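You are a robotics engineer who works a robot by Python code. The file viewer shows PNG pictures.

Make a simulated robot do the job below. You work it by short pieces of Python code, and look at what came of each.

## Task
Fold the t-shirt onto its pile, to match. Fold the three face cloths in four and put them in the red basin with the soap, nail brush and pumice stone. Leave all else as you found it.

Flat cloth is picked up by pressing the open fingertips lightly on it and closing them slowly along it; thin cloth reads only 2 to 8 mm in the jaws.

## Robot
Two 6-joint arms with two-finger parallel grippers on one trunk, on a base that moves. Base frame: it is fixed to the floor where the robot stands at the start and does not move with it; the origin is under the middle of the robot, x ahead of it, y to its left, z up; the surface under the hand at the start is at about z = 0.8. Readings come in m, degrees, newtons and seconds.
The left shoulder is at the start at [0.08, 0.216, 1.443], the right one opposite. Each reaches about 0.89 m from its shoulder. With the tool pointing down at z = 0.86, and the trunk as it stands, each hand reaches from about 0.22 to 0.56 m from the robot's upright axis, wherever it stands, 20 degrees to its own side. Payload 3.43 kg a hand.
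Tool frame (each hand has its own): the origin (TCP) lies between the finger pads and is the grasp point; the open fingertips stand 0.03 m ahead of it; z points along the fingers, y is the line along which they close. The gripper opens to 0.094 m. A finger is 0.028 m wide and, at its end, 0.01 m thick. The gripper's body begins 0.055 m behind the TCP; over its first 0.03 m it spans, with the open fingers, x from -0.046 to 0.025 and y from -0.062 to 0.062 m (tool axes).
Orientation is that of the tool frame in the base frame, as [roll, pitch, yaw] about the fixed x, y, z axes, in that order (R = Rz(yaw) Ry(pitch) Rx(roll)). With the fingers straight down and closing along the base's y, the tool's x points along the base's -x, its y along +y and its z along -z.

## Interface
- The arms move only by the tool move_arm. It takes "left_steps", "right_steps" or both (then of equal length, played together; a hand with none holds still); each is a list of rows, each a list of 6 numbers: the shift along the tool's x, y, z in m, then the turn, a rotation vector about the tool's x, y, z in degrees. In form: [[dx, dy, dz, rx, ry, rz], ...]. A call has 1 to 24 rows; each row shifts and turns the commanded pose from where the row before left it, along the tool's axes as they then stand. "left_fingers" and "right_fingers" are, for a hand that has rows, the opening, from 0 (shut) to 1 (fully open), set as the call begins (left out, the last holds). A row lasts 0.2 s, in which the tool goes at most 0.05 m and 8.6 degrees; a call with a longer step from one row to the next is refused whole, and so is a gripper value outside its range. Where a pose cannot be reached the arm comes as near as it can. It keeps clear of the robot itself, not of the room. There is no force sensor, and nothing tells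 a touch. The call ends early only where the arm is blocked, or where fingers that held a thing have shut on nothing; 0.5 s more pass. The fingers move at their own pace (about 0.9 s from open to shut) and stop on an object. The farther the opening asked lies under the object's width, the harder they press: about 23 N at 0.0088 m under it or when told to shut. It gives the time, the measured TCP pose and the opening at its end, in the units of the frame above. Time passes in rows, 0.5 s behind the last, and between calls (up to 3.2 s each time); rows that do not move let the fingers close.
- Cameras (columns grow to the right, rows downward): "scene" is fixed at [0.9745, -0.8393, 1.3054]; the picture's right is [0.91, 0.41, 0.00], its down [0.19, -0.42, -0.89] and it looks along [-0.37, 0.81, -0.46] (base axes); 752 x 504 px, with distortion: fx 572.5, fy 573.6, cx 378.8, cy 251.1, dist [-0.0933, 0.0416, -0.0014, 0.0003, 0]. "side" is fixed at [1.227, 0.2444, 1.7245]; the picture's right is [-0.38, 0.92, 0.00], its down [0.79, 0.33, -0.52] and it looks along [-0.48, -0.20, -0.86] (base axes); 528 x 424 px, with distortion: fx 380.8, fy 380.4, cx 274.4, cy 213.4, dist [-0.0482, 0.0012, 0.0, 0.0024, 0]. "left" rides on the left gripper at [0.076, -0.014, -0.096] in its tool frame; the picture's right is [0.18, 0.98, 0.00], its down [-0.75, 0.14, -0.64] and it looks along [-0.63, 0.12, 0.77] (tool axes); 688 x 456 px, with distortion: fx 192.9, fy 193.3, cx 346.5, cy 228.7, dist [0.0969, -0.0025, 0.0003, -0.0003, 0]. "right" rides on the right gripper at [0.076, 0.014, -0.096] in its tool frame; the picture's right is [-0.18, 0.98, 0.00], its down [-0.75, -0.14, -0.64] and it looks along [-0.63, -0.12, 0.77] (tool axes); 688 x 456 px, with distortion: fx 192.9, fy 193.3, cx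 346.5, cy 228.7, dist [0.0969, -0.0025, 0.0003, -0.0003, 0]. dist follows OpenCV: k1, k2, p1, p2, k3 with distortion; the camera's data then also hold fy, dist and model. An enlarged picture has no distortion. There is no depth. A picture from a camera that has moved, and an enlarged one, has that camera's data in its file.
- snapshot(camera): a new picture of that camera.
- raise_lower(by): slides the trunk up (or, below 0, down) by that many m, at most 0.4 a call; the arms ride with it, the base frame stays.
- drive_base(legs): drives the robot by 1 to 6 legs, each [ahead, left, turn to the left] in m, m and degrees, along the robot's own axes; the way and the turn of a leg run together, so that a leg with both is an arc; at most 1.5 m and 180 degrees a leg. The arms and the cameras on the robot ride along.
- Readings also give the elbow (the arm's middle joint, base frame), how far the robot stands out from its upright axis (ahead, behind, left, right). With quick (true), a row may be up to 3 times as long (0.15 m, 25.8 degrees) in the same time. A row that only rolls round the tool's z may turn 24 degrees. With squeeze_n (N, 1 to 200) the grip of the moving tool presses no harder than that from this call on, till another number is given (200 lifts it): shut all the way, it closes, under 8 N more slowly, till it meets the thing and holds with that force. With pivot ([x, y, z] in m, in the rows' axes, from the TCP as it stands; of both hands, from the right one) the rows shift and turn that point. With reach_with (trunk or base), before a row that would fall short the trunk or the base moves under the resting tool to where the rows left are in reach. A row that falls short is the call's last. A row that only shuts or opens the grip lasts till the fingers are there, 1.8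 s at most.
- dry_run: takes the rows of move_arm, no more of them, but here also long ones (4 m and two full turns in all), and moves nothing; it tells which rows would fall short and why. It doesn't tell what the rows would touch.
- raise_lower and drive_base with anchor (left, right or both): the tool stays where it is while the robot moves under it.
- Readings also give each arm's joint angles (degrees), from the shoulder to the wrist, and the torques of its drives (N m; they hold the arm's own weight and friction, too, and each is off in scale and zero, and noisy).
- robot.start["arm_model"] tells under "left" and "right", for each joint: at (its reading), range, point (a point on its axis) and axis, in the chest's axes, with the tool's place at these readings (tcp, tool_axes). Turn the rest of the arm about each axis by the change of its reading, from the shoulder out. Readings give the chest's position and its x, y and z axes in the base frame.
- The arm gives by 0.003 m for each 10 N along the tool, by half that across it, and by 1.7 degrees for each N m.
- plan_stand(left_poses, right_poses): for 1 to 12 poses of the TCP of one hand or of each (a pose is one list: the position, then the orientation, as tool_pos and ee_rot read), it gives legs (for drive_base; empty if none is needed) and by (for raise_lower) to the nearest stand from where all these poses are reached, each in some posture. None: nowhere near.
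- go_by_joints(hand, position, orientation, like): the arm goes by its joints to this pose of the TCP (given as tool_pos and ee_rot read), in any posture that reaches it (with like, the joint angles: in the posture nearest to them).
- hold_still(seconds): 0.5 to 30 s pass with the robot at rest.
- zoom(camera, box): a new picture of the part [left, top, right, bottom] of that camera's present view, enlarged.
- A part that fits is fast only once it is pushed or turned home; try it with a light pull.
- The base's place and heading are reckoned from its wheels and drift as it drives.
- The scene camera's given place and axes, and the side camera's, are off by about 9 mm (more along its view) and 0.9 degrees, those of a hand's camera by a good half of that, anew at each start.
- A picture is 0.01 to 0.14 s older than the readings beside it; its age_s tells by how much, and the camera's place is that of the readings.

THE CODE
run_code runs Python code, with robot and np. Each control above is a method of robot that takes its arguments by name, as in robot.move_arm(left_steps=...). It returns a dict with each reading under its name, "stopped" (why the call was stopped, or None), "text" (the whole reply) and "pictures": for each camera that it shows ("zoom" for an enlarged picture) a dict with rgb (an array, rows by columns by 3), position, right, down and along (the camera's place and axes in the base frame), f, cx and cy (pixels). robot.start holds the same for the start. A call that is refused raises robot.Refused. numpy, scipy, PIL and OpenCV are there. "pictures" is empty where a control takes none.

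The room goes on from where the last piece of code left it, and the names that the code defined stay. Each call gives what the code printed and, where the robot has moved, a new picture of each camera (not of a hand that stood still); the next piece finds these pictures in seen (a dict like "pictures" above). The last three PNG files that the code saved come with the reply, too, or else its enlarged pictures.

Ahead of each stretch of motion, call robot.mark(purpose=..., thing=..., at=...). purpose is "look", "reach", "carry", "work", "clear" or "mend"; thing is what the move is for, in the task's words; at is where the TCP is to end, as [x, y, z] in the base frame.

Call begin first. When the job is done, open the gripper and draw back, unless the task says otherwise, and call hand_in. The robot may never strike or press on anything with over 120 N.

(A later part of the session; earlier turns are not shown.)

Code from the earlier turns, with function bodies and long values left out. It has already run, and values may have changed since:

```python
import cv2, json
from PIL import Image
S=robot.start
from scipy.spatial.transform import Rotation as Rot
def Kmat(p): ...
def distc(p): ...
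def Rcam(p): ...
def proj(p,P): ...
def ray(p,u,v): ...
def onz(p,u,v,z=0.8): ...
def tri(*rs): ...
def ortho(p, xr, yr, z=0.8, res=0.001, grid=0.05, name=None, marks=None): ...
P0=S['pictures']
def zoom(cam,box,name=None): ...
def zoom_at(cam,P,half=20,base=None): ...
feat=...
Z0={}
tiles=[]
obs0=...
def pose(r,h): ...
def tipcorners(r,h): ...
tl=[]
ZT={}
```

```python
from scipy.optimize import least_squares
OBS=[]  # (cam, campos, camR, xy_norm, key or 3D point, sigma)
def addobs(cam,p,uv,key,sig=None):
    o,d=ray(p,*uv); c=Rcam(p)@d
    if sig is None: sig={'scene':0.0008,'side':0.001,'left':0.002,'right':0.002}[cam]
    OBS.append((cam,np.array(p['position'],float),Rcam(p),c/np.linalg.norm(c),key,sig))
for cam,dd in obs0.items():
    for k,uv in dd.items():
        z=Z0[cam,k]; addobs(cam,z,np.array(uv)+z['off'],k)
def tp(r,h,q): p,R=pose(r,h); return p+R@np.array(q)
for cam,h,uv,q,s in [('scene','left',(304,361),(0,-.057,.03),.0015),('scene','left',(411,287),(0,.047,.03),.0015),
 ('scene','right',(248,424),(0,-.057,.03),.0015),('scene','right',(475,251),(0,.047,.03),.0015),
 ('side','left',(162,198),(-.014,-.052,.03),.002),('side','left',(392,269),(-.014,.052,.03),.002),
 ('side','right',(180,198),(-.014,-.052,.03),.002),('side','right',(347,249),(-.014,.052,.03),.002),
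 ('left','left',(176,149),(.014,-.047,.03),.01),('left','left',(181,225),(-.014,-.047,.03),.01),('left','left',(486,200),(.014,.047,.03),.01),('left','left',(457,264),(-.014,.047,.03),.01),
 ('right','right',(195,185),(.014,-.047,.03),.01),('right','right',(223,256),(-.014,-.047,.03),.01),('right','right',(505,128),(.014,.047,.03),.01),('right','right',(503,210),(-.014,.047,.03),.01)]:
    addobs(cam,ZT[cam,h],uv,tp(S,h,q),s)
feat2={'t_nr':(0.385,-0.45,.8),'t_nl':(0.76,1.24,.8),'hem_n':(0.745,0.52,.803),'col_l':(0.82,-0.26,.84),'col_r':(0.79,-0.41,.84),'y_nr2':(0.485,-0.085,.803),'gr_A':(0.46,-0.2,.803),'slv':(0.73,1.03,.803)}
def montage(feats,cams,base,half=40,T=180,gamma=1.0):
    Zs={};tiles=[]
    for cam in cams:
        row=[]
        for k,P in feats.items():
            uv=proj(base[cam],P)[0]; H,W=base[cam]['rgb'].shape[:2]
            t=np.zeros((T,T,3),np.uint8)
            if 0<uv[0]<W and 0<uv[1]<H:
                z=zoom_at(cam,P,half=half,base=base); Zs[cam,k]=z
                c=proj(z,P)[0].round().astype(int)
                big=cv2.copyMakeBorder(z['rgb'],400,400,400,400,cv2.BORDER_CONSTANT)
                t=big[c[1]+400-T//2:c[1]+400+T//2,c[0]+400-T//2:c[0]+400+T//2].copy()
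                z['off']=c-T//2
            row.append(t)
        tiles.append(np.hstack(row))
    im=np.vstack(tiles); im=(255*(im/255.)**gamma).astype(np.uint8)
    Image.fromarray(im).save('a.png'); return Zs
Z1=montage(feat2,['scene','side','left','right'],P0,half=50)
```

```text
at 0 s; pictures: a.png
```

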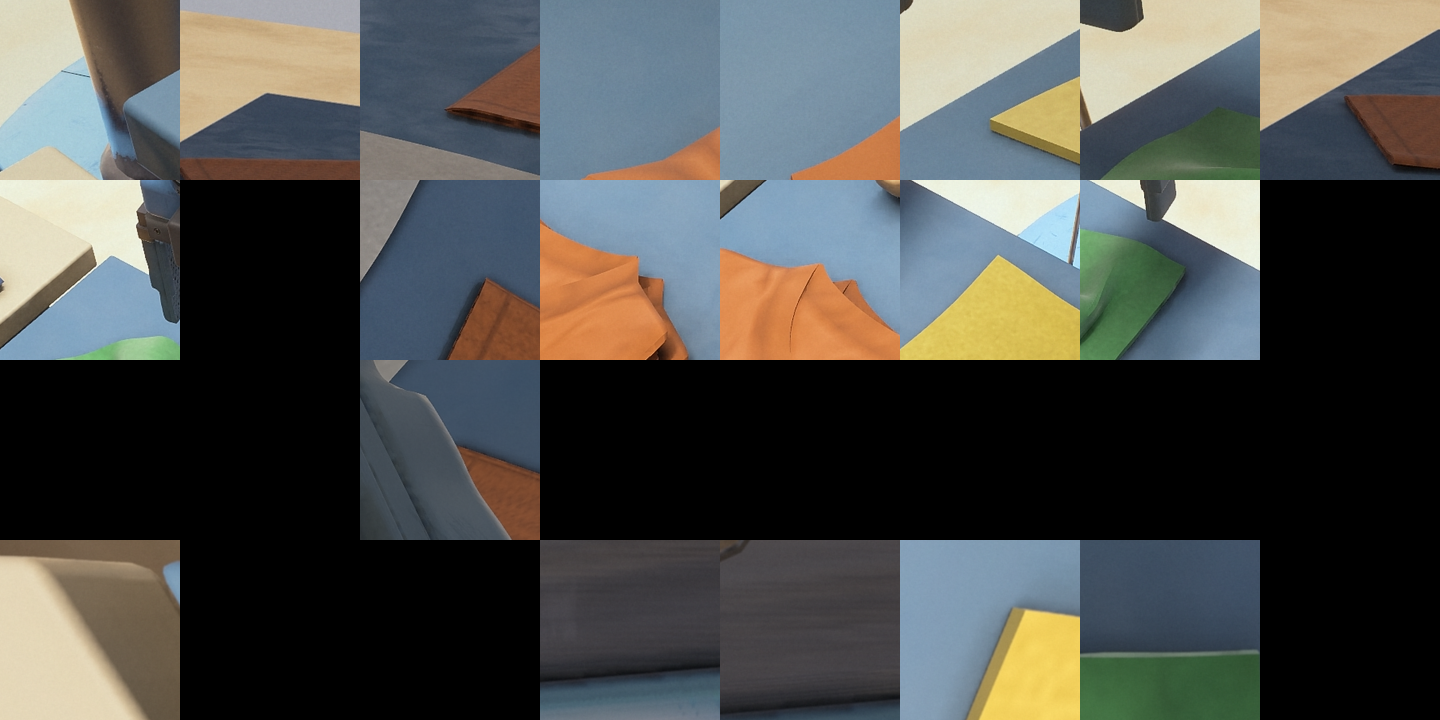

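```python
for cam,k,uv,key in [('scene','t_nr',(124,101),'t_nr'),('side','t_nr',(113,76),'t_nr'),('right','t_nr',(163,25),'t_nr'),
  ('scene','hem_n',(86,109),'hem_n'),('side','hem_n',(126,98),'hem_n'),('right','y_nr2',(125,69),'y_nr'),
  ('side','col_l',(98,76),'col_l'),('side','col_r',(99,84),'col_r'),('scene','t_nl',(87,93),'t_nl')]:
    z=Z1[cam,k]; addobs(cam,z,np.array(uv)+z['off'],key)
zz=zoom('scene',[360,330,752,504]); addobs('scene',zz,(159,250),'col_l'); addobs('scene',zz,(44,380),'col_r')
zz=zoom('left',[0,180,140,340]); addobs('left',zz,(119,86),'col_l')
zz=zoom('left',[440,60,688,400]); addobs('left',zz,(685,289),'t_nl'); addobs('left',zz,(611,268),'slv')
z=Z1['scene','slv']; addobs('scene',z,np.array((85,97))+z['off'],'slv')
CAMS=['scene','side','left','right']
CORR={c:np.zeros(6) for c in CAMS}
def apply_corr(pos,R,c):
    dR=Rot.from_rotvec(c[:3]).as_matrix()
    return pos+R.T@c[3:], dR@R
PLANE={'cloth':[k for k in feat],'table':['t_nr','t_nl']}
def solve(verbose=True):
    keys=sorted({o[4] for o in OBS if isinstance(o[4],str)})
    X0=[]
    for k in keys:
        rs=[(o[1],o[2].T@o[3]) for o in OBS if isinstance(o[4],str) and o[4]==k]
        X0.append(tri(*rs)[0] if len(rs)>1 else rs[0][0]+rs[0][1]*(0.8-rs[0][0][2])/rs[0][1][2])
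    x0=np.r_[np.zeros(24),0.8,np.ravel(X0)]
    def res(x,ret=False):
        C={c:x[6*i:6*i+6] for i,c in enumerate(CAMS)}; zt=x[24]; X={k:x[25+3*i:28+3*i] for i,k in enumerate(keys)}
        r=[];info=[]
        for cam,pos,R,d,key,sig in OBS:
            p2,R2=apply_corr(pos,R,C[cam]); P=X[key] if isinstance(key,str) else key
            c=R2@(P-p2); n=np.linalg.norm(c); e=(c/n-d); r+=list(e/sig); info.append((cam,key if isinstance(key,str) else 'tip',round(np.linalg.norm(e)*n*1000,1)))
        for c in CAMS:
            s=1 if c in('scene','side') else 0.55
            r+=list(C[c][:3]/(np.radians(0.6)*s))+list(C[c][3:]/(np.array([.006,.006,.012])*s))
        for k in PLANE['cloth']:
            if k in X: r.append((X[k][2]-zt-0.0045)/0.0005)
        for k in PLANE['table']:
            if k in X: r.append((X[k][2]-zt)/0.0007)
        if ret: return C,zt,X,info
        return np.array(r)
    s=least_squares(res,x0,loss='soft_l1',x_scale=0.01)
    C,zt,X,info=res(s.x,True)
    cov=np.linalg.pinv(s.jac.T@s.jac)
    if verbose:
        print('table z',zt,'+-',np.sqrt(cov[24,24]))
        for c in CAMS: print(c,np.degrees(C[c][:3]).round(2),(C[c][3:]*1000).round(1))
        for k in X: print(k,X[k].round(4))
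        print(info)
    return C,zt,X
CORR,ZTAB,PTS=solve()
def fix(p,cam):
    q=dict(p); pos,R=apply_corr(np.array(p['position'],float),Rcam(p),CORR[cam])
    q['position']=pos; q['right'],q['down'],q['along']=R; return q
```

```text
table z 0.7989189909952008 +- 0.0008604459798489452
scene [-0.56 -0.21 -0.5 ] [-2.3 -0.3  5.6]
side [0.21 0.32 0.27] [ 2.4  2.4 24.1]
left [ 0.29 -0.24 -0.34] [ 3.5 -2.6  0.6]
right [-0.02  0.36 -0.05] [-1.   2.4  3.7]
col_l [ 0.8077 -0.2635  0.8205]
col_r [ 0.7828 -0.4086  0.8225]
g_fl [0.9009 0.4342 0.8033]
g_fr [0.839  0.1596 0.8034]
g_nl [0.6167 0.5035 0.8036]
g_nr [0.5539 0.2293 0.8035]
hem_n [0.745  0.5282 0.8013]
slv [0.7282 1.0683 0.8025]
t_nl [0.7583 1.2989 0.7988]
t_nr [ 0.3826 -0.432   0.7984]
y_fl [0.8338 0.1221 0.8034]
y_fr [ 0.7715 -0.153   0.8035]
y_nl [0.5486 0.1917 0.8035]
y_nr [ 0.4862 -0.0833  0.8035]
[('scene', 'y_nl', np.float64(0.3)), ('scene', 'y_nr', np.float64(0.3)), ('scene', 'y_fl', np.float64(0.1)), ('scene', 'y_fr', np.float64(0.1)), ('scene', 'g_nl', np.float64(0.7)), ('scene', 'g_nr', np.float64(0.6)), ('scene', 'g_fl', np.float64(0.3)), ('scene', 'g_fr', np.float64(0.1)), ('side', 'y_nl', np.float64(0.2)), ('side', 'y_nr', np.float64(0.2)), ('side', 'y_fl', np.float64(0.2)), ('side', 'y_fr', np.float64(0.2)), ('side', 'g_nl', np.float64(0.5)), ('side', 'g_nr', np.float64(0.3)), ('side', 'g_fl', np.float64(0.2)), ('side', 'g_fr', np.float64(0.3)), ('left', 'y_nl', np.float64(0.0)), ('left', 'y_fr', np.float64(0.6)), ('left', 'g_nl', np.float64(0.6)), ('left', 'g_nr', np.float64(0.2)), ('left', 'g_fl', np.float64(0.7)), ('left', 'g_fr', np.float64(0.2)), ('right', 'y_fl', np.float64(0.0)), ('right', 'g_fr', np.float64(0.1)), ('scene', 'tip', np.float64(0.6)), ('scene', 'tip', np.float64(1.2)), ('scene', 'tip',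 np.float64(0.5)), ('scene', 'tip', np.float64(0.5)), ('side', 'tip', np.float64(0.1)), ('side', 'tip', np.float64(1.1)), ('side', 'tip', np.float64(0.5)), ('side', 'tip', np.float64(1.3)), ('left', 'tip', np.float64(1.4)), ('left', 'tip', np.float64(1.4)), ('left', 'tip', np.float64(1.0)), ('left', 'tip', np.float64(1.0)), ('right', 'tip', np.float64(0.5)), ('right', 'tip', np.float64(1.8)), ('right', 'tip', np.float64(0.6)), ('right', 'tip', np.float64(0.8)), ('scene', 't_nr', np.float64(0.3)), ('side', 't_nr', np.float64(0.7)), ('right', 't_nr', np.float64(0.2)), ('scene', 'hem_n', np.float64(0.1)), ('side', 'hem_n', np.float64(0.1)), ('right', 'y_nr', np.float64(0.1)), ('side', 'col_l', np.float64(0.8)), ('side', 'col_r', np.float64(0.8)), ('scene', 't_nl', np.float64(0.9)), ('scene', 'col_l', np.float64(0.3)), ('scene', 'col_r', np.float64(0.2)), ('left', 'col_l', np.float64(0.7)), ('left', 't_nl', np.float64(2.5)), ('left', 'slv', np.float64(0.1)), ('scene', 'slv', np.float64(0.1))]
at 0 s; pictures: 069_zoom.png, 070_zoom.png, 071_zoom.png
```

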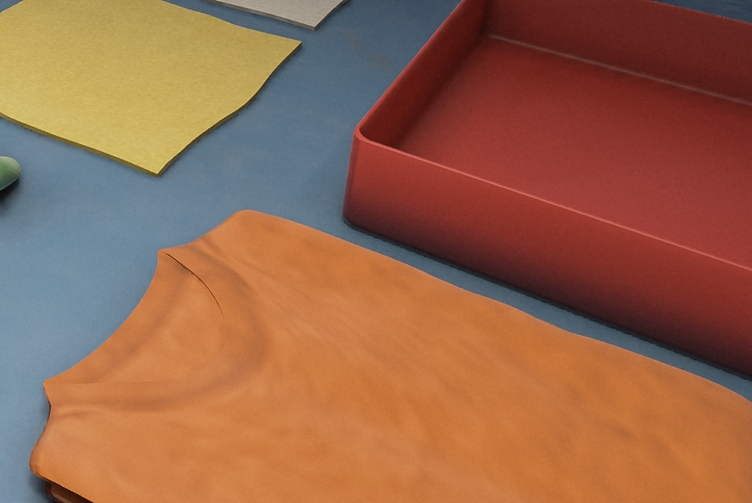

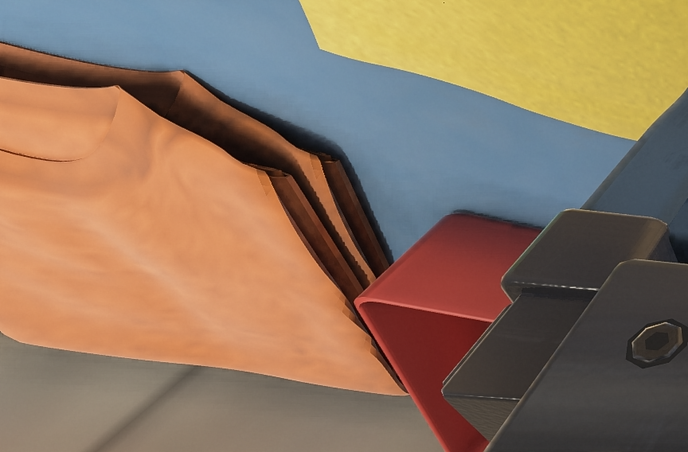

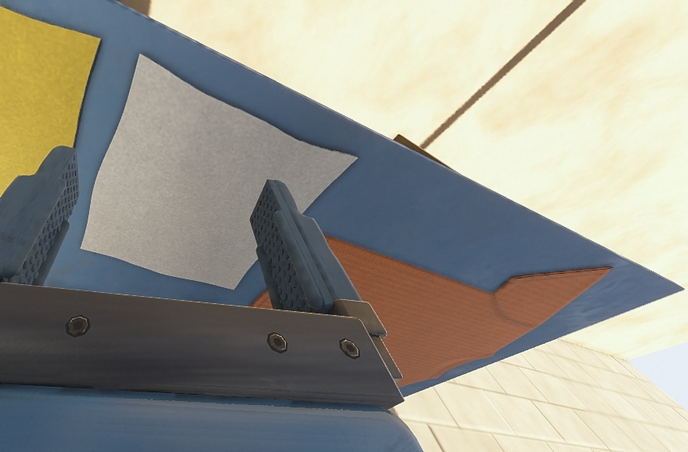

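```python
TH=-12.25
RT=Rot.from_euler('z',TH,degrees=True).as_matrix()
def B(p): p=np.array(p,float); return p@RT.T      # table -> base
def T(p): p=np.array(p,float); return p@RT        # base -> table
def fixT(p,cam):
    q=fix(p,cam)
    for k in ('position','right','down','along'): q[k]=T(q[k])
    return q
def Z(cam,box,name=None): return fixT(zoom(cam,box,name),cam)
def snap(cam): return fixT(robot.snapshot(camera=cam)['pictures'][cam],cam)
for k in PTS: print(k,T(PTS[k]).round(4))
zs=Z('scene',[500,100,752,260])
ortho(zs,(0.42,1.3),(0.6,1.5),z=0.803,name='a.png',res=0.001)
zp=Z('side',[0,150,200,330])
ortho(zp,(0.7,1.3),(-0.4,0.1),z=0.822,name='b.png',res=0.0006)
ortho(snap('side'),(0.42,1.35),(-0.4,0.95),z=0.802,name='c.png',res=0.001)
```

```text
col_l [ 0.8452 -0.0861  0.8205]
col_r [ 0.8517 -0.2332  0.8225]
g_fl [0.7883 0.6154 0.8033]
g_fr [0.786  0.334  0.8034]
g_nl [0.4958 0.6229 0.8036]
g_nr [0.4927 0.3416 0.8035]
hem_n [0.616  0.6743 0.8013]
slv [0.485  1.1985 0.8025]
t_nl [0.4655 1.4302 0.7988]
t_nr [ 0.4656 -0.341   0.7984]
y_fl [0.7889 0.2962 0.8034]
y_fr [0.7864 0.0141 0.8035]
y_nl [0.4954 0.3037 0.8035]
y_nr [0.4928 0.0217 0.8035]
at 0 s; pictures: a.png, b.png, c.png
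```

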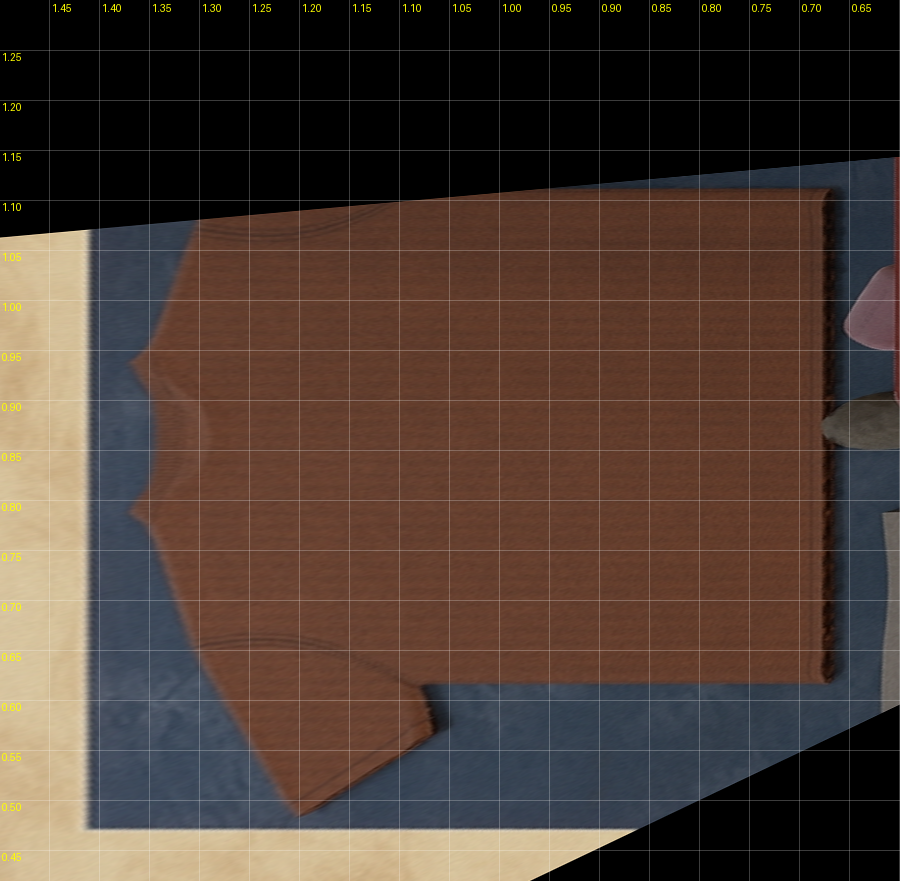

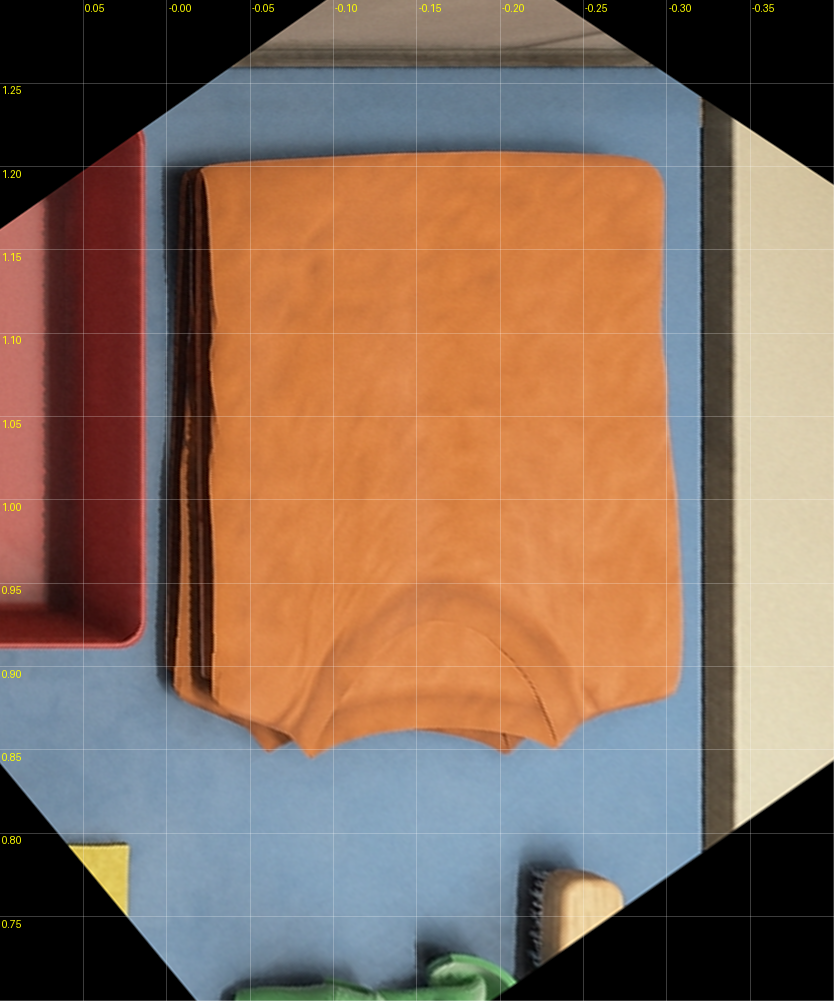

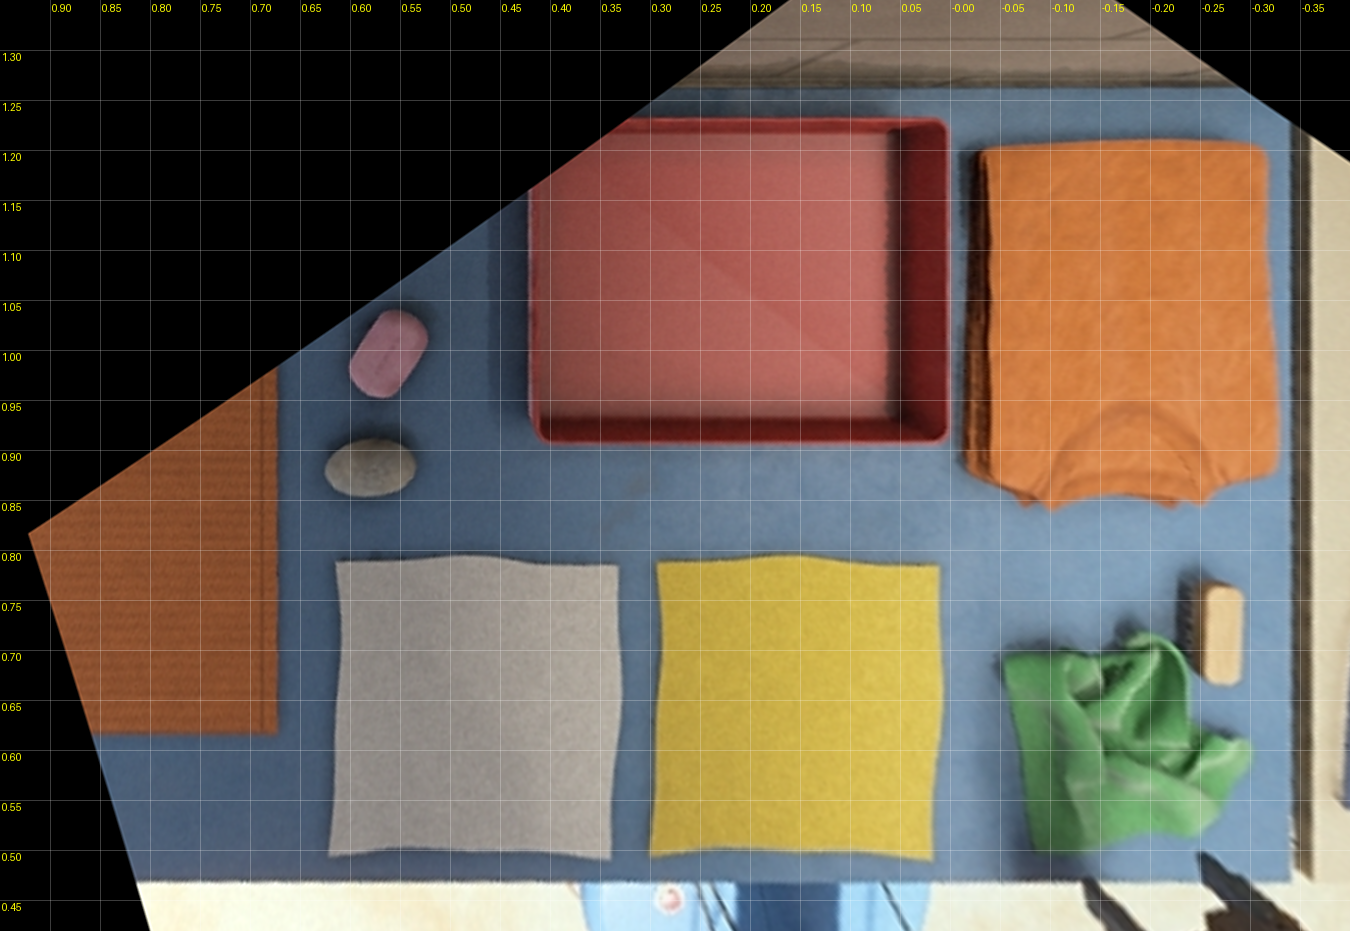

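```python
ps=fix(P0['scene'],'scene'); pd=fix(P0['side'],'side')
zb=fix(zoom('side',[240,0,440,200]),'side')
print('rear-left',tri(ray(zb,318,295),ray(ps,170,347)))
print('rear-right',tri(ray(zb,218,243),ray(ps,80,397)))
def plane(p,a,b):
    o,d1=ray(p,*a);o,d2=ray(p,*b); n=np.cross(d1,d2); return n/np.linalg.norm(n),o
def line_at(pl1,pl2,z):
    A=np.array([pl1[0],pl2[0],[0,0,1]]); b=np.array([pl1[0]@pl1[1],pl2[0]@pl2[1],z]); return np.linalg.solve(A,b)
sides={'FR':plane(zb,(204,0),(153,303)),'FLa':plane(zb,(284,0),(254,358)),'FLb':plane(zb,(357,0),(261,362))}
scs={'a':plane(ps,(85,160),(147,360)),'b':plane(ps,(45,125),(137,363)),'c':plane(ps,(165,165),(238,310)),'d':plane(ps,(205,215),(238,310))}
for k,a in sides.items():
    for j,b in scs.items():
        print(k,j,[line_at(a,b,z).round(3).tolist() for z in (0.3,0.8,1.2)])
# column
for v in (100,200,300): pass
print('cap',onz(ps,30,100,1.0),onz(ps,30,100,0.95),onz(ps,30,100,0.9))
Z('scene',[0,0,260,260],'a.png');Z('side',[180,0,460,140],'b.png')
```

```text
rear-left (array([-0.14718424,  0.1611216 ,  0.29594215]), [0.013833277664460533, 0.013833277664460698])
rear-right (array([-0.21424838, -0.11419894,  0.29608834]), [0.012319731483090329, 0.012319731483090466])
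FR a [[0.151, -0.158, 0.3], [0.071, -0.135, 0.8], [0.007, -0.116, 1.2]]
FR b [[0.142, -0.16, 0.3], [0.026, -0.146, 0.8], [-0.067, -0.135, 1.2]]
FR c [[0.491, -0.07, 0.3], [0.28, -0.08, 0.8], [0.112, -0.089, 1.2]]
FR d [[0.428, -0.086, 0.3], [0.296, -0.076, 0.8], [0.191, -0.068, 1.2]]
FLa a [[-0.101, 0.029, 0.3], [-0.093, -0.013, 0.8], [-0.087, -0.047, 1.2]]
FLa b [[-0.132, 0.021, 0.3], [-0.152, -0.028, 0.8], [-0.169, -0.068, 1.2]]
FLa c [[0.26, 0.121, 0.3], [0.13, 0.044, 0.8], [0.026, -0.018, 1.2]]
FLa d [[0.221, 0.111, 0.3], [0.162, 0.052, 0.8], [0.115, 0.005, 1.2]]
FLb a [[-0.159, 0.071, 0.3], [-0.211, 0.073, 0.8], [-0.252, 0.075, 1.2]]
FLb b [[-0.2, 0.067, 0.3], [-0.292, 0.065, 0.8], [-0.366, 0.063, 1.2]]
FLb c [[0.265, 0.117, 0.3], [0.059, 0.103, 0.8], [-0.106, 0.091, 1.2]]
FLb d [[0.22, 0.112, 0.3], [0.104, 0.108, 0.8], [0.011, 0.104, 1.2]]
cap [-0.53189393  0.18156239  1.        ] [-0.77967749  0.34934354  0.95      ] [-1.02746104  0.51712468  0.9       ]
at 0 s; pictures: a.png, b.png
```

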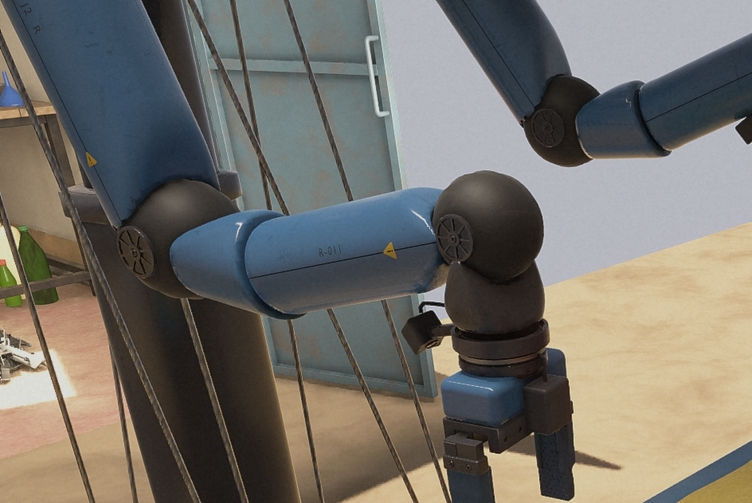

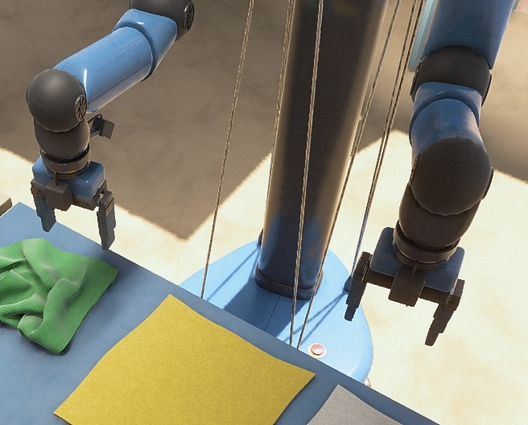

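```python
zb=fix(zoom('side',[250,70,420,210]),'side')
ortho(zb,(-0.45,0.45),(-0.45,0.45),z=0.27,name='a.png',res=0.0012)
Z('scene',[60,360,300,504],'b.png')
Z('right',[0,0,260,170],'c.png')
AM=S['arm_model']
def fk(h,q):
    m=AM[h]; R=np.eye(3); t=np.zeros(3); pts=[]
    for i in range(7):
        p=np.array(m['point'][i]); a=np.array(m['axis'][i]); pts.append(R@p+t)
        if np.linalg.norm(a)<.5: continue
        Ri=Rot.from_rotvec(a/np.linalg.norm(a)*np.radians(q[i]-m['at'][i])).as_matrix()
        t=t+R@(p-Ri@p); R=R@Ri
    return R@np.array(m['tcp'])+t, R@np.array(m['tool_axes']).T, np.array(pts)
IDX=[0,1,3,4,5,6]
def ik(h,p,R,q0=None):
    m=AM[h]; rg=np.array(m['range'])[IDX]; q0=np.array(m['at'] if q0 is None else q0,float)
    def f(x):
        q=np.zeros(7);q[IDX]=x; a,b,_=fk(h,q)
        return np.r_[(a-p)*1000,np.degrees(Rot.from_matrix(b@R.T).as_rotvec())*3]
    s=least_squares(f,np.clip(q0[IDX],rg[:,0]+.01,rg[:,1]-.01),bounds=(rg[:,0],rg[:,1]),max_nfev=60)
    q=np.zeros(7);q[IDX]=s.x
    return q,np.linalg.norm(s.fun[:3]),np.linalg.norm(s.fun[3:])/3
# basin
ps=snap('scene');pd=snap('side')
print('rim near-right',tri(ray(ps,552,316),ray(pd,175,238)))
print('rim near-left',tri(ray(ps,624,228),ray(pd,301,326)))
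pl=fixT(P0['left'],'left'); zl=Z('left',[480,0,688,200]); print('leg',onz(zl,215,353,0),onz(zl,205,362,0),'pole',onz(zl,640,30,0),onz(zl,630,18,0))
```

```text
rim near-right (array([0.93089781, 0.05145937, 0.87729084]), [0.002224021579819181, 0.0022240215798192135])
rim near-left (array([0.93030551, 0.41907741, 0.87297999]), [0.00300681979782317, 0.003006819797823017])
leg [0.50300399 1.37841658 0.        ] [0.528157   1.37510829 0.        ] pole [-0.16295501  1.56154013  0.        ] [-0.16364876  1.52721086  0.        ]
at 0 s; pictures: a.png, b.png, c.png
```

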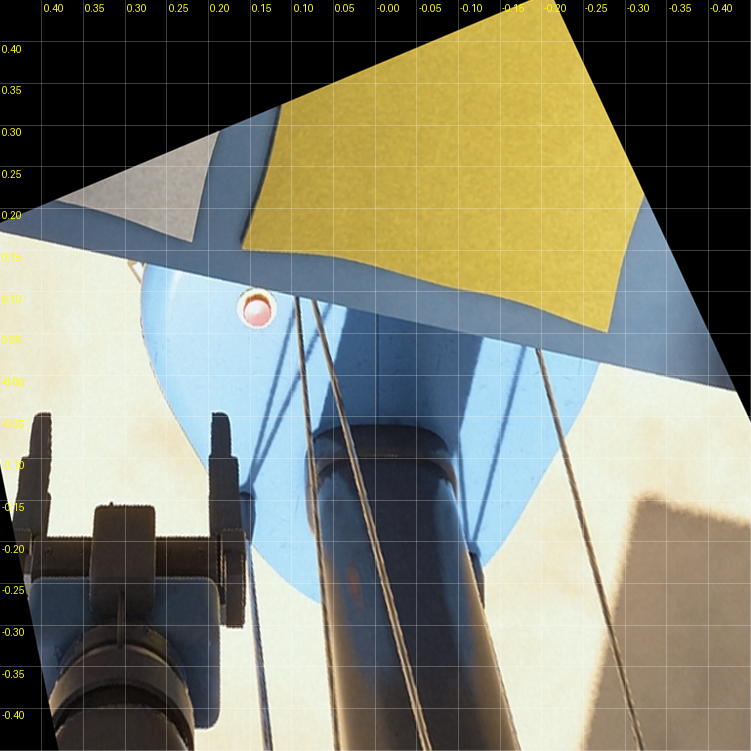

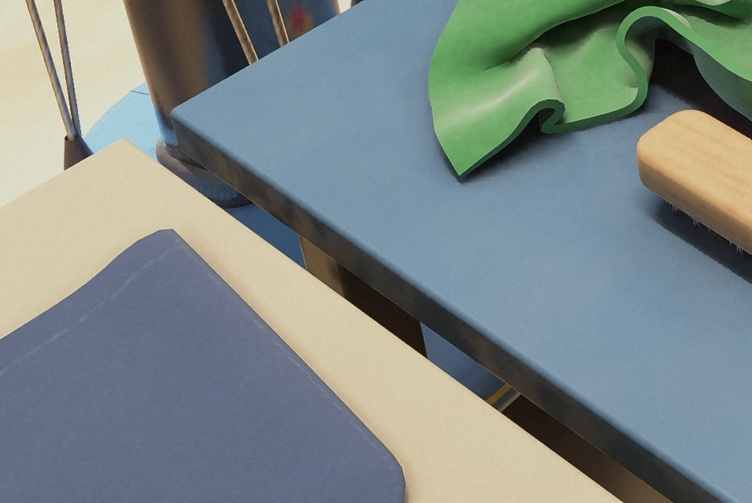

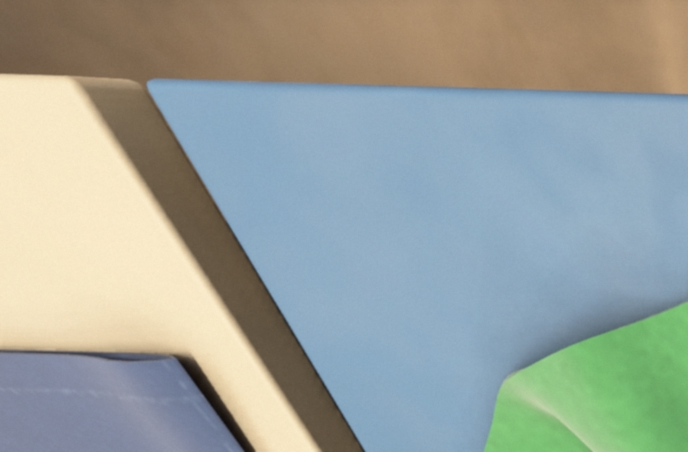

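```python
from scipy.interpolate import PchipInterpolator, CubicSpline
from scipy.spatial.transform import Slerp, RotationSpline
np.set_printoptions(precision=4,suppress=True,linewidth=170)
def Rz(a): return Rot.from_euler('z',a,degrees=True).as_matrix()
def Ry(a): return Rot.from_euler('y',a,degrees=True).as_matrix()
def Rx(a): return Rot.from_euler('x',a,degrees=True).as_matrix()
R0=np.diag([-1.,1,-1])
def ori(yaw=0,tilt=0,az=0):
    # fingers down, turned by yaw (0: closing along v, camera toward robot; +90: camera on -v side), then leaned so the fingers point toward azimuth az
    return Rz(az)@Ry(-tilt)@Rz(-az)@Rz(yaw)@R0
def chk(h,stand,cz,p,R,q0=None):
    Rs=Rz(stand[2]); pc=Rs.T@(np.array(p,float)-[stand[0],stand[1],cz])
    q,e,a=ik(h,pc,Rs.T@R,q0); pts=fk(h,q)[2]@Rs.T+[stand[0],stand[1],cz]
    return q,e,a,pts[3],pts[5]
def show(h,stand,cz,L):
    q=None
    for p,R in L:
        q,e,a,el,w=chk(h,stand,cz,p,R,q)
        print(h[0],np.round(p,3),'q',q[IDX].round(0),'err %.1f %.1f'%(e,a),'elbow',el.round(2))
st=(0.085,0.94,0)
for cz in (1.443,1.40):
    print(cz)
    show('left',st,cz,[((0.51,1.195,.83),ori(-90)),((0.28,1.195,.85),ori(-90)),((0.36,1.195,.96),ori(-90)),((0.5,1.195,1.0),ori(-90)),((0.62,1.195,.93),ori(-90)),((0.71,1.195,.84),ori(-90))])
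    show('right',st,cz,[((0.645,0.7,.83),ori(90)),((0.415,.7,.85),ori(90)),((0.5,.7,.91),ori(90)),((0.58,.7,.84),ori(90))])
```

```text
1.443
l [0.51  1.195 0.83 ] q [  7.  -1.  89.  -0. -89. -97.] err 0.0 0.0 elbow [0.2  1.16 1.08]
l [0.28  1.195 0.85 ] q [  19.  -37.  120.   -0.  -83. -109.] err 0.0 0.0 elbow [-0.01  1.09  1.13]
l [0.36  1.195 0.96 ] q [  11.  -24.  133.   -0. -109. -101.] err 0.0 0.0 elbow [0.05 1.13 1.1 ]
l [0.5   1.195 1.   ] q [   7.   -1.  120.   -0. -115.  -97.] err 5.9 3.4 elbow [0.19 1.16 1.08]
l [0.62  1.195 0.93 ] q [   5.   17.   85.   -0. -102.  -95.] err 0.0 0.0 elbow [0.3  1.17 1.11]
l [0.71  1.195 0.84 ] q [  4.  40.  30.  -0. -70. -94.] err 0.0 0.0 elbow [0.43 1.17 1.19]
r [0.645 0.7   0.83 ] q [  3.  23.  58.   0. -81. -93.] err 0.0 0.0 elbow [0.34 0.72 1.12]
r [0.415 0.7   0.85 ] q [  6. -16. 108.  -0. -91. -96.] err 0.0 0.0 elbow [0.1  0.73 1.09]
r [0.5  0.7  0.91] q [   4.   -3.  106.    0. -103.  -94.] err 0.0 0.0 elbow [0.18 0.72 1.08]
r [0.58 0.7  0.84] q [  3.  10.  78.   0. -88. -93.] err 0.0 0.0 elbow [0.26 0.72 1.09]
1.4
l [0.51  1.195 0.83 ] q [  7.  -1.  98.  -0. -96. -97.] err 0.0 0.0 elbow [0.19 1.16 1.04]
l [0.28  1.195 0.85 ] q [  19.  -38.  128.   -0.  -90. -109.] err 0.0 0.0 elbow [-0.02  1.09  1.09]
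l [0.36  1.195 0.96 ] q [  11.  -23.  140.   -0. -115. -101.] err 2.8 1.8 elbow [0.06 1.13 1.05]
l [0.5   1.195 1.   ] q [   7.   -2.  127.   -0. -115.  -97.] err 15.8 9.6 elbow [0.19 1.16 1.04]
l [0.62  1.195 0.93 ] q [   5.   18.   92.   -0. -109.  -95.] err 0.0 0.0 elbow [0.31 1.17 1.07]
l [0.71  1.195 0.84 ] q [  4.  35.  48.  -0. -82. -94.] err 0.0 0.0 elbow [0.4  1.17 1.12]
r [0.645 0.7   0.83 ] q [  3.  21.  69.   0. -90. -93.] err 0.0 0.0 elbow [0.33 0.72 1.07]
r [0.415 0.7   0.85 ] q [  6. -17. 116.   0. -99. -96.] err 0.0 0.0 elbow [0.1  0.73 1.04]
r [0.5  0.7  0.91] q [   4.   -2.  113.    0. -111.  -94.] err 0.0 0.0 elbow [0.19 0.72 1.04]
r [0.58 0.7  0.84] q [  3.   9.  86.   0. -96. -93.] err 0.0 0.0 elbow [0.26 0.72 1.05]
at 0 s; pictures: none, as the robot has not moved
```

```python
LAST=dict(S)
DOD=np.zeros(3)   # odometry(table axes) -> true table frame: du,dv,dtheta
def o2t(p): return Rz(DOD[2])@T(p)+[DOD[0],DOD[1],0]
def o2tR(R): return Rz(DOD[2])@RT.T@R
def t2o(p): return B(Rz(-DOD[2])@(np.array(p,float)-[DOD[0],DOD[1],0]))
def t2oR(R): return RT@Rz(-DOD[2])@R
def fixT(p,cam):
    q=fix(p,cam)
    if cam in('left','right'):
        q['position']=o2t(q['position'])
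        for k in ('right','down','along'): q[k]=o2tR(q[k])
    else:
        for k in ('position','right','down','along'): q[k]=T(q[k])
    return q
CMD={}   # commanded pose in the odometry base frame
def sync(hs=('left','right')):
    for h in hs: CMD[h]=pose(LAST,h)
sync()
def cur(h): p,R=CMD[h]; return o2t(p),o2tR(R)
def meas(h): p,R=pose(LAST,h); return o2t(p),o2tR(R)
def stand():
    x,y,a=LAST['robot x, y, heading']; p=o2t([x,y,0]); return np.array([p[0],p[1],a-TH+DOD[2]])
def upd(r,quiet=False):
    for k,v in r.items():
        if k!='pictures': LAST[k]=v
    if r.get('stopped'): print('STOPPED:',r['stopped'])
    if not quiet: status()
    return r
def status():
    print('t=%.1f stand'%LAST['time_s'],stand().round(3),'chest z %.3f'%LAST['chest position'][2])
    for h in('left','right'):
        p,R=meas(h); pc,Rc=cur(h)
        print(' ',h,p.round(4),'off mm',((p-pc)*1000).round(1),'deg %.1f'%np.degrees(Rot.from_matrix(R@Rc.T).magnitude()),'grip',LAST[h+'_grip_width'],'q',np.array(LAST[h+'_joint angles'])[IDX],'tq',np.array(LAST[h+'_joint torques'])[IDX],'el',o2t(LAST[h+'_elbow']).round(2))
def mark(purpose,thing,at): robot.mark(purpose=purpose,thing=thing,at=[float(x) for x in t2o(at)])
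def leg(a,b):
    d=Rz(-a[2])@np.array([b[0]-a[0],b[1]-a[1],0]); th=np.radians(b[2]-a[2])
    V=np.eye(2) if abs(th)<1e-6 else np.array([[np.sin(th),-(1-np.cos(th))],[1-np.cos(th),np.sin(th)]])/th
    w=np.linalg.solve(V,d[:2]); return [float(w[0]),float(w[1]),float(np.degrees(th))]
def drive(*stands,anchor=None):
    a=stand(); legs=[]
    for b in stands: legs.append(leg(a,b)); a=np.array(b)
    r=robot.drive_base(legs=legs,**({'anchor':anchor} if anchor else {})); upd(r,True); sync(); status(); return r
def trunk(z,anchor=None):
    r=robot.raise_lower(by=float(z-LAST['chest position'][2]),**({'anchor':anchor} if anchor else {})); upd(r,True); sync(); status(); return r
def plan(W,v=0.04,w=7.5,ease=True,n=None,lin=False):
    # W: {hand:[(pos,R),...]} in the table frame, same count for both; smooth path through them
    hs=list(W); K=len(W[hs[0]])
    P={h:np.array([cur(h)[0]]+[np.array(p,float) for p,_ in W[h]]) for h in hs}
    Q={h:Rot.from_matrix([cur(h)[1]]+[R for _,R in W[h]]) for h in hs}
    seg=np.array([max(max(np.linalg.norm(P[h][i+1]-P[h][i])/v,np.degrees((Q[h][i+1]*Q[h][i].inv()).magnitude())/w) for h in hs) for i in range(K)])+1e-3
    t=np.r_[0,np.cumsum(seg)]
    N=n or max(1,int(np.ceil(t[-1]+(1.0 if ease and t[-1]>1 else 0))))
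    while True:
        if ease and N>=3:
            sp=np.ones(N); sp[0]=0.55; sp[-1]=0.45
        else: sp=np.ones(N)
        ts=np.minimum(np.cumsum(sp)/sp.sum()*t[-1],t[-1])
        out={};ok=True
        for h in hs:
            ps=(np.array([np.interp(ts,t,P[h][:,j]) for j in range(3)]).T if lin or K==1 else PchipInterpolator(t,P[h])(ts))
            Rs=Slerp(t,Q[h])(ts).as_matrix()
            p,R=cur(h); rows=[]
            for a,b in zip(ps,Rs):
                d=R.T@(a-p); rv=np.degrees(Rot.from_matrix(R.T@b).as_rotvec())
                if np.linalg.norm(d)>0.0497 or np.linalg.norm(rv)>8.55: ok=False
                rows.append([float(x) for x in np.r_[d,rv]]); p,R=a,b
            out[h]=(rows,ps,Rs)
        if ok: return out
        N+=1
def dry(W,**k):
    o=plan(W,**k); N=len(next(iter(o.values()))[0]); step=int(np.ceil(N/24)); a={}
    for h in o:
        rows=o[h][0]
        if step>1:
            p,R=cur(h); rows=[]
            for i in list(range(N-1,-1,-step))[::-1]:
                x,b=o[h][1][i],o[h][2][i]; rows.append([float(y) for y in np.r_[R.T@(x-p),np.degrees(Rot.from_matrix(R.T@b).as_rotvec())]]); p,R=x,b
        a[h+'_steps']=rows
    r=robot.dry_run(**a); print(N,'rows:',r['text'][:900]); return r
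def go(W,f=None,quiet=False,extra={},pre=0,post=0,**k):
    o=plan(W,**k); N=len(next(iter(o.values()))[0])
    for h in o:
        rows,ps,Rs=o[h]; p,R=cur(h)
        o[h]=([[0.]*6]*pre+rows+[[0.]*6]*post,[p]*pre+list(ps)+[ps[-1]]*post,[R]*pre+list(Rs)+[Rs[-1]]*post)
    N+=pre+post
    for s in range(0,N,24):
        a=dict(extra)
        for h in o:
            a[h+'_steps']=o[h][0][s:s+24]
            if f and h in f and s==0: a[h+'_fingers']=float(np.clip(f[h]/0.094,0,1))
        r=robot.move_arm(**a); e=min(N,s+24)-1
        for h in o: CMD[h]=(t2o(o[h][1][e]),t2oR(o[h][2][e]))
        upd(r,True)
        if r.get('stopped'):
            print(r['text'][:700]); status(); sync(list(o)); return r
    if not quiet: status()
    return r
def grip(f,squeeze=None,rows=1,quiet=False):
    a={}
    for h in f: a[h+'_steps']=[[0.]*6]*rows; a[h+'_fingers']=float(np.clip(f[h]/0.094,0,1))
    if squeeze: a['squeeze_n']=squeeze
    return upd(robot.move_arm(**a),quiet)
def tipat(p,R): return np.array(p,float)-R@[0,0,0.03]   # TCP for fingertips centred at p
print(stand(),leg(stand(),(0.10,0.975,0)))
mark('reach','t-shirt',(0.68,1.24,1.024))
r=drive((0.10,0.975,0))
print(r['text'])
```

```text
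[ 0.0013 -0.0026 12.05  ] [0.20115699004251095, 0.9636005370260576, -12.05]
t=5.3 stand [0.095 0.977 0.55 ] chest z 1.442
  left [0.6719 1.2503 1.0244] off mm [0. 0. 0.] deg 0.0 grip 0.094 q [   6.    26.7   87.     0.  -113.8   -6. ] tq [ 0.84 16.09  6.36 -0.07  0.    0.  ] el [0.37 1.22 1.14]
  right [0.6043 0.7508 0.9303] off mm [0. 0. 0.] deg 0.0 grip 0.094 q [   2.    11.8   92.2    0.  -103.9   -2. ] tq [ 0.68 12.13  8.24 -0.01 -0.12 -0.27] el [0.29 0.76 1.1 ]
time_s: 5.3
left_tool_pos: [0.9219, 1.0793, 1.0244]
left_ee_rot: [179.9, 0.0, 168.2]
left_grip_width: 0.094
left_joint angles: [6.0, 26.7, 0.0, 87.0, 0.0, -113.8, -6.0]
left_joint torques: [0.84, 16.09, 0.17, 6.36, -0.07, 0.0, 0.0]
left_elbow: [0.618, 1.111, 1.135]
right_tool_pos: [0.7498, 0.6055, 0.9303]
right_ee_rot: [179.9, 0.0, 168.2]
right_grip_width: 0.094
right_joint angles: [2.0, 11.8, 0.0, 92.2, 0.0, -103.9, -2.0]
right_joint torques: [0.68, 12.13, -0.53, 8.24, -0.01, -0.12, -0.27]
right_elbow: [0.442, 0.682, 1.095]
trunk travel left (down, up): [-0.774, 0.066]
robot x, y, heading: [0.3006, 0.9349, -11.7]
stands out: [0.62, 0.37, 0.38, 0.37]
chest position: [0.3005, 0.9346, 1.4423]
chest axes: [[0.9789, -0.2043, 0.0001], [0.2043, 0.9789, 0.001], [-0.0003, -0.0009, 1.0]]
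at 5 s; pictures: scene, right, left, side
```

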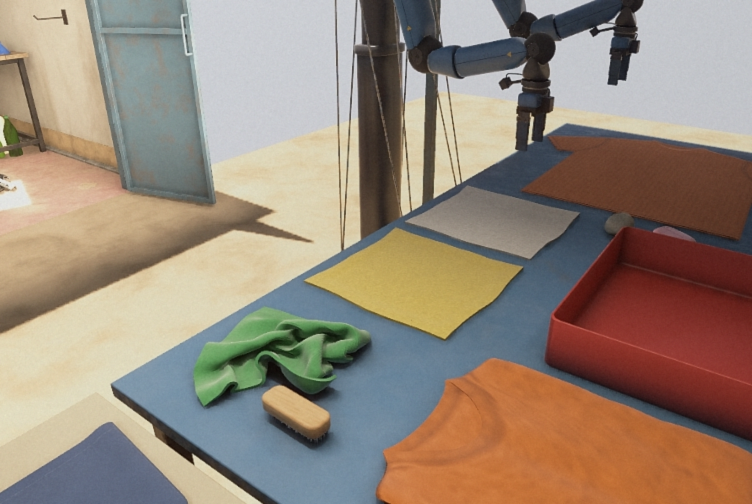

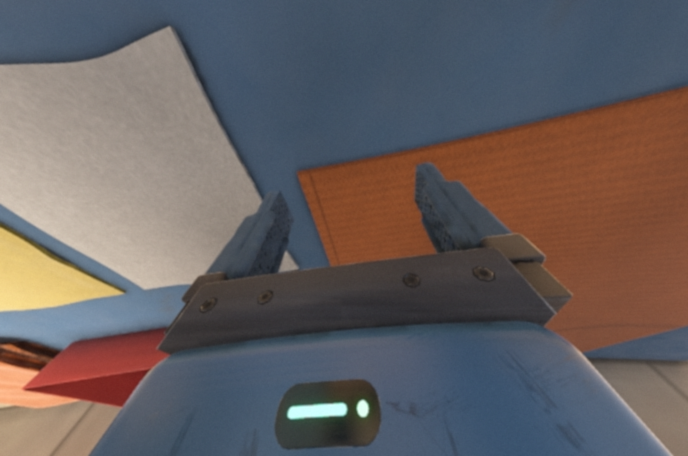

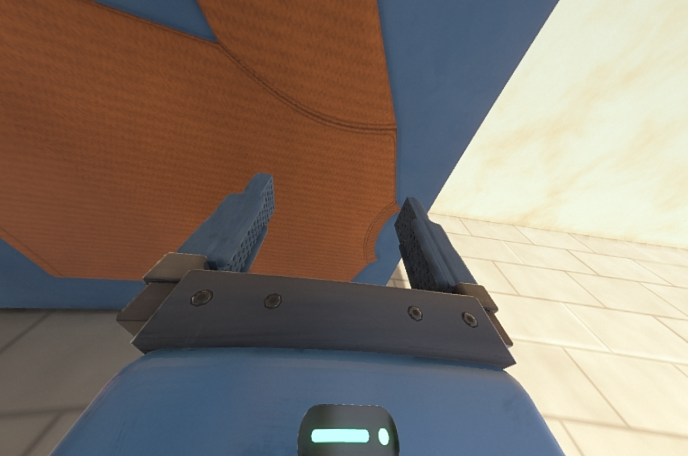

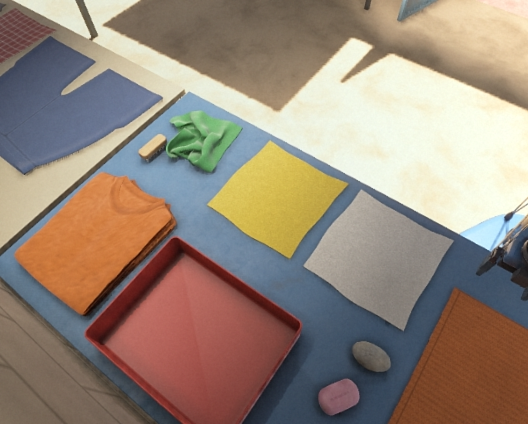

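```python
def allsnap(cams=CAMS): return {c:snap(c) for c in cams}
def zoom_at(cam,P,half=20,base=None):
    p=base[cam]; uv=proj(p,P)[0]; H,W=p['rgb'].shape[:2]
    hw=half*W/H
    l=int(np.clip(uv[0]-hw,0,W-2*hw)); t=int(np.clip(uv[1]-half,0,H-2*half))
    return Z(cam,[l,t,int(l+2*hw),int(t+2*half)])
PT={k:T(v) for k,v in PTS.items()}
V=allsnap()
ft={k:PT[k] for k in ['g_nl','g_fl','g_fr','hem_n','y_fl']}
Z1=montage(ft,['right'],V,half=60,T=280)
ortho(V['left'],(0.42,1.3),(0.6,1.5),z=0.802,name='b.png',res=0.001)
def tipview(cam,hs,name,half=30):
    V=allsnap([cam]); tl=[]
    for h in hs:
        p,R=meas(h); z=zoom_at(cam,p+R@[0,0,0.01],half=half,base=V)
        im=(255*(z['rgb']/255.)**0.6).astype(np.uint8)
        for q in tipcorners(LAST,h):
            uv=proj(z,[o2t(x) for x in q]); cv2.polylines(im,[uv.round().astype(np.int32)],True,(255,0,0),1)
        tl.append(im)
    Image.fromarray(np.hstack(tl)).save(name)
tipview('scene',['left','right'],'c.png')
```

```text
at 5 s; pictures: a.png, b.png, c.png
```

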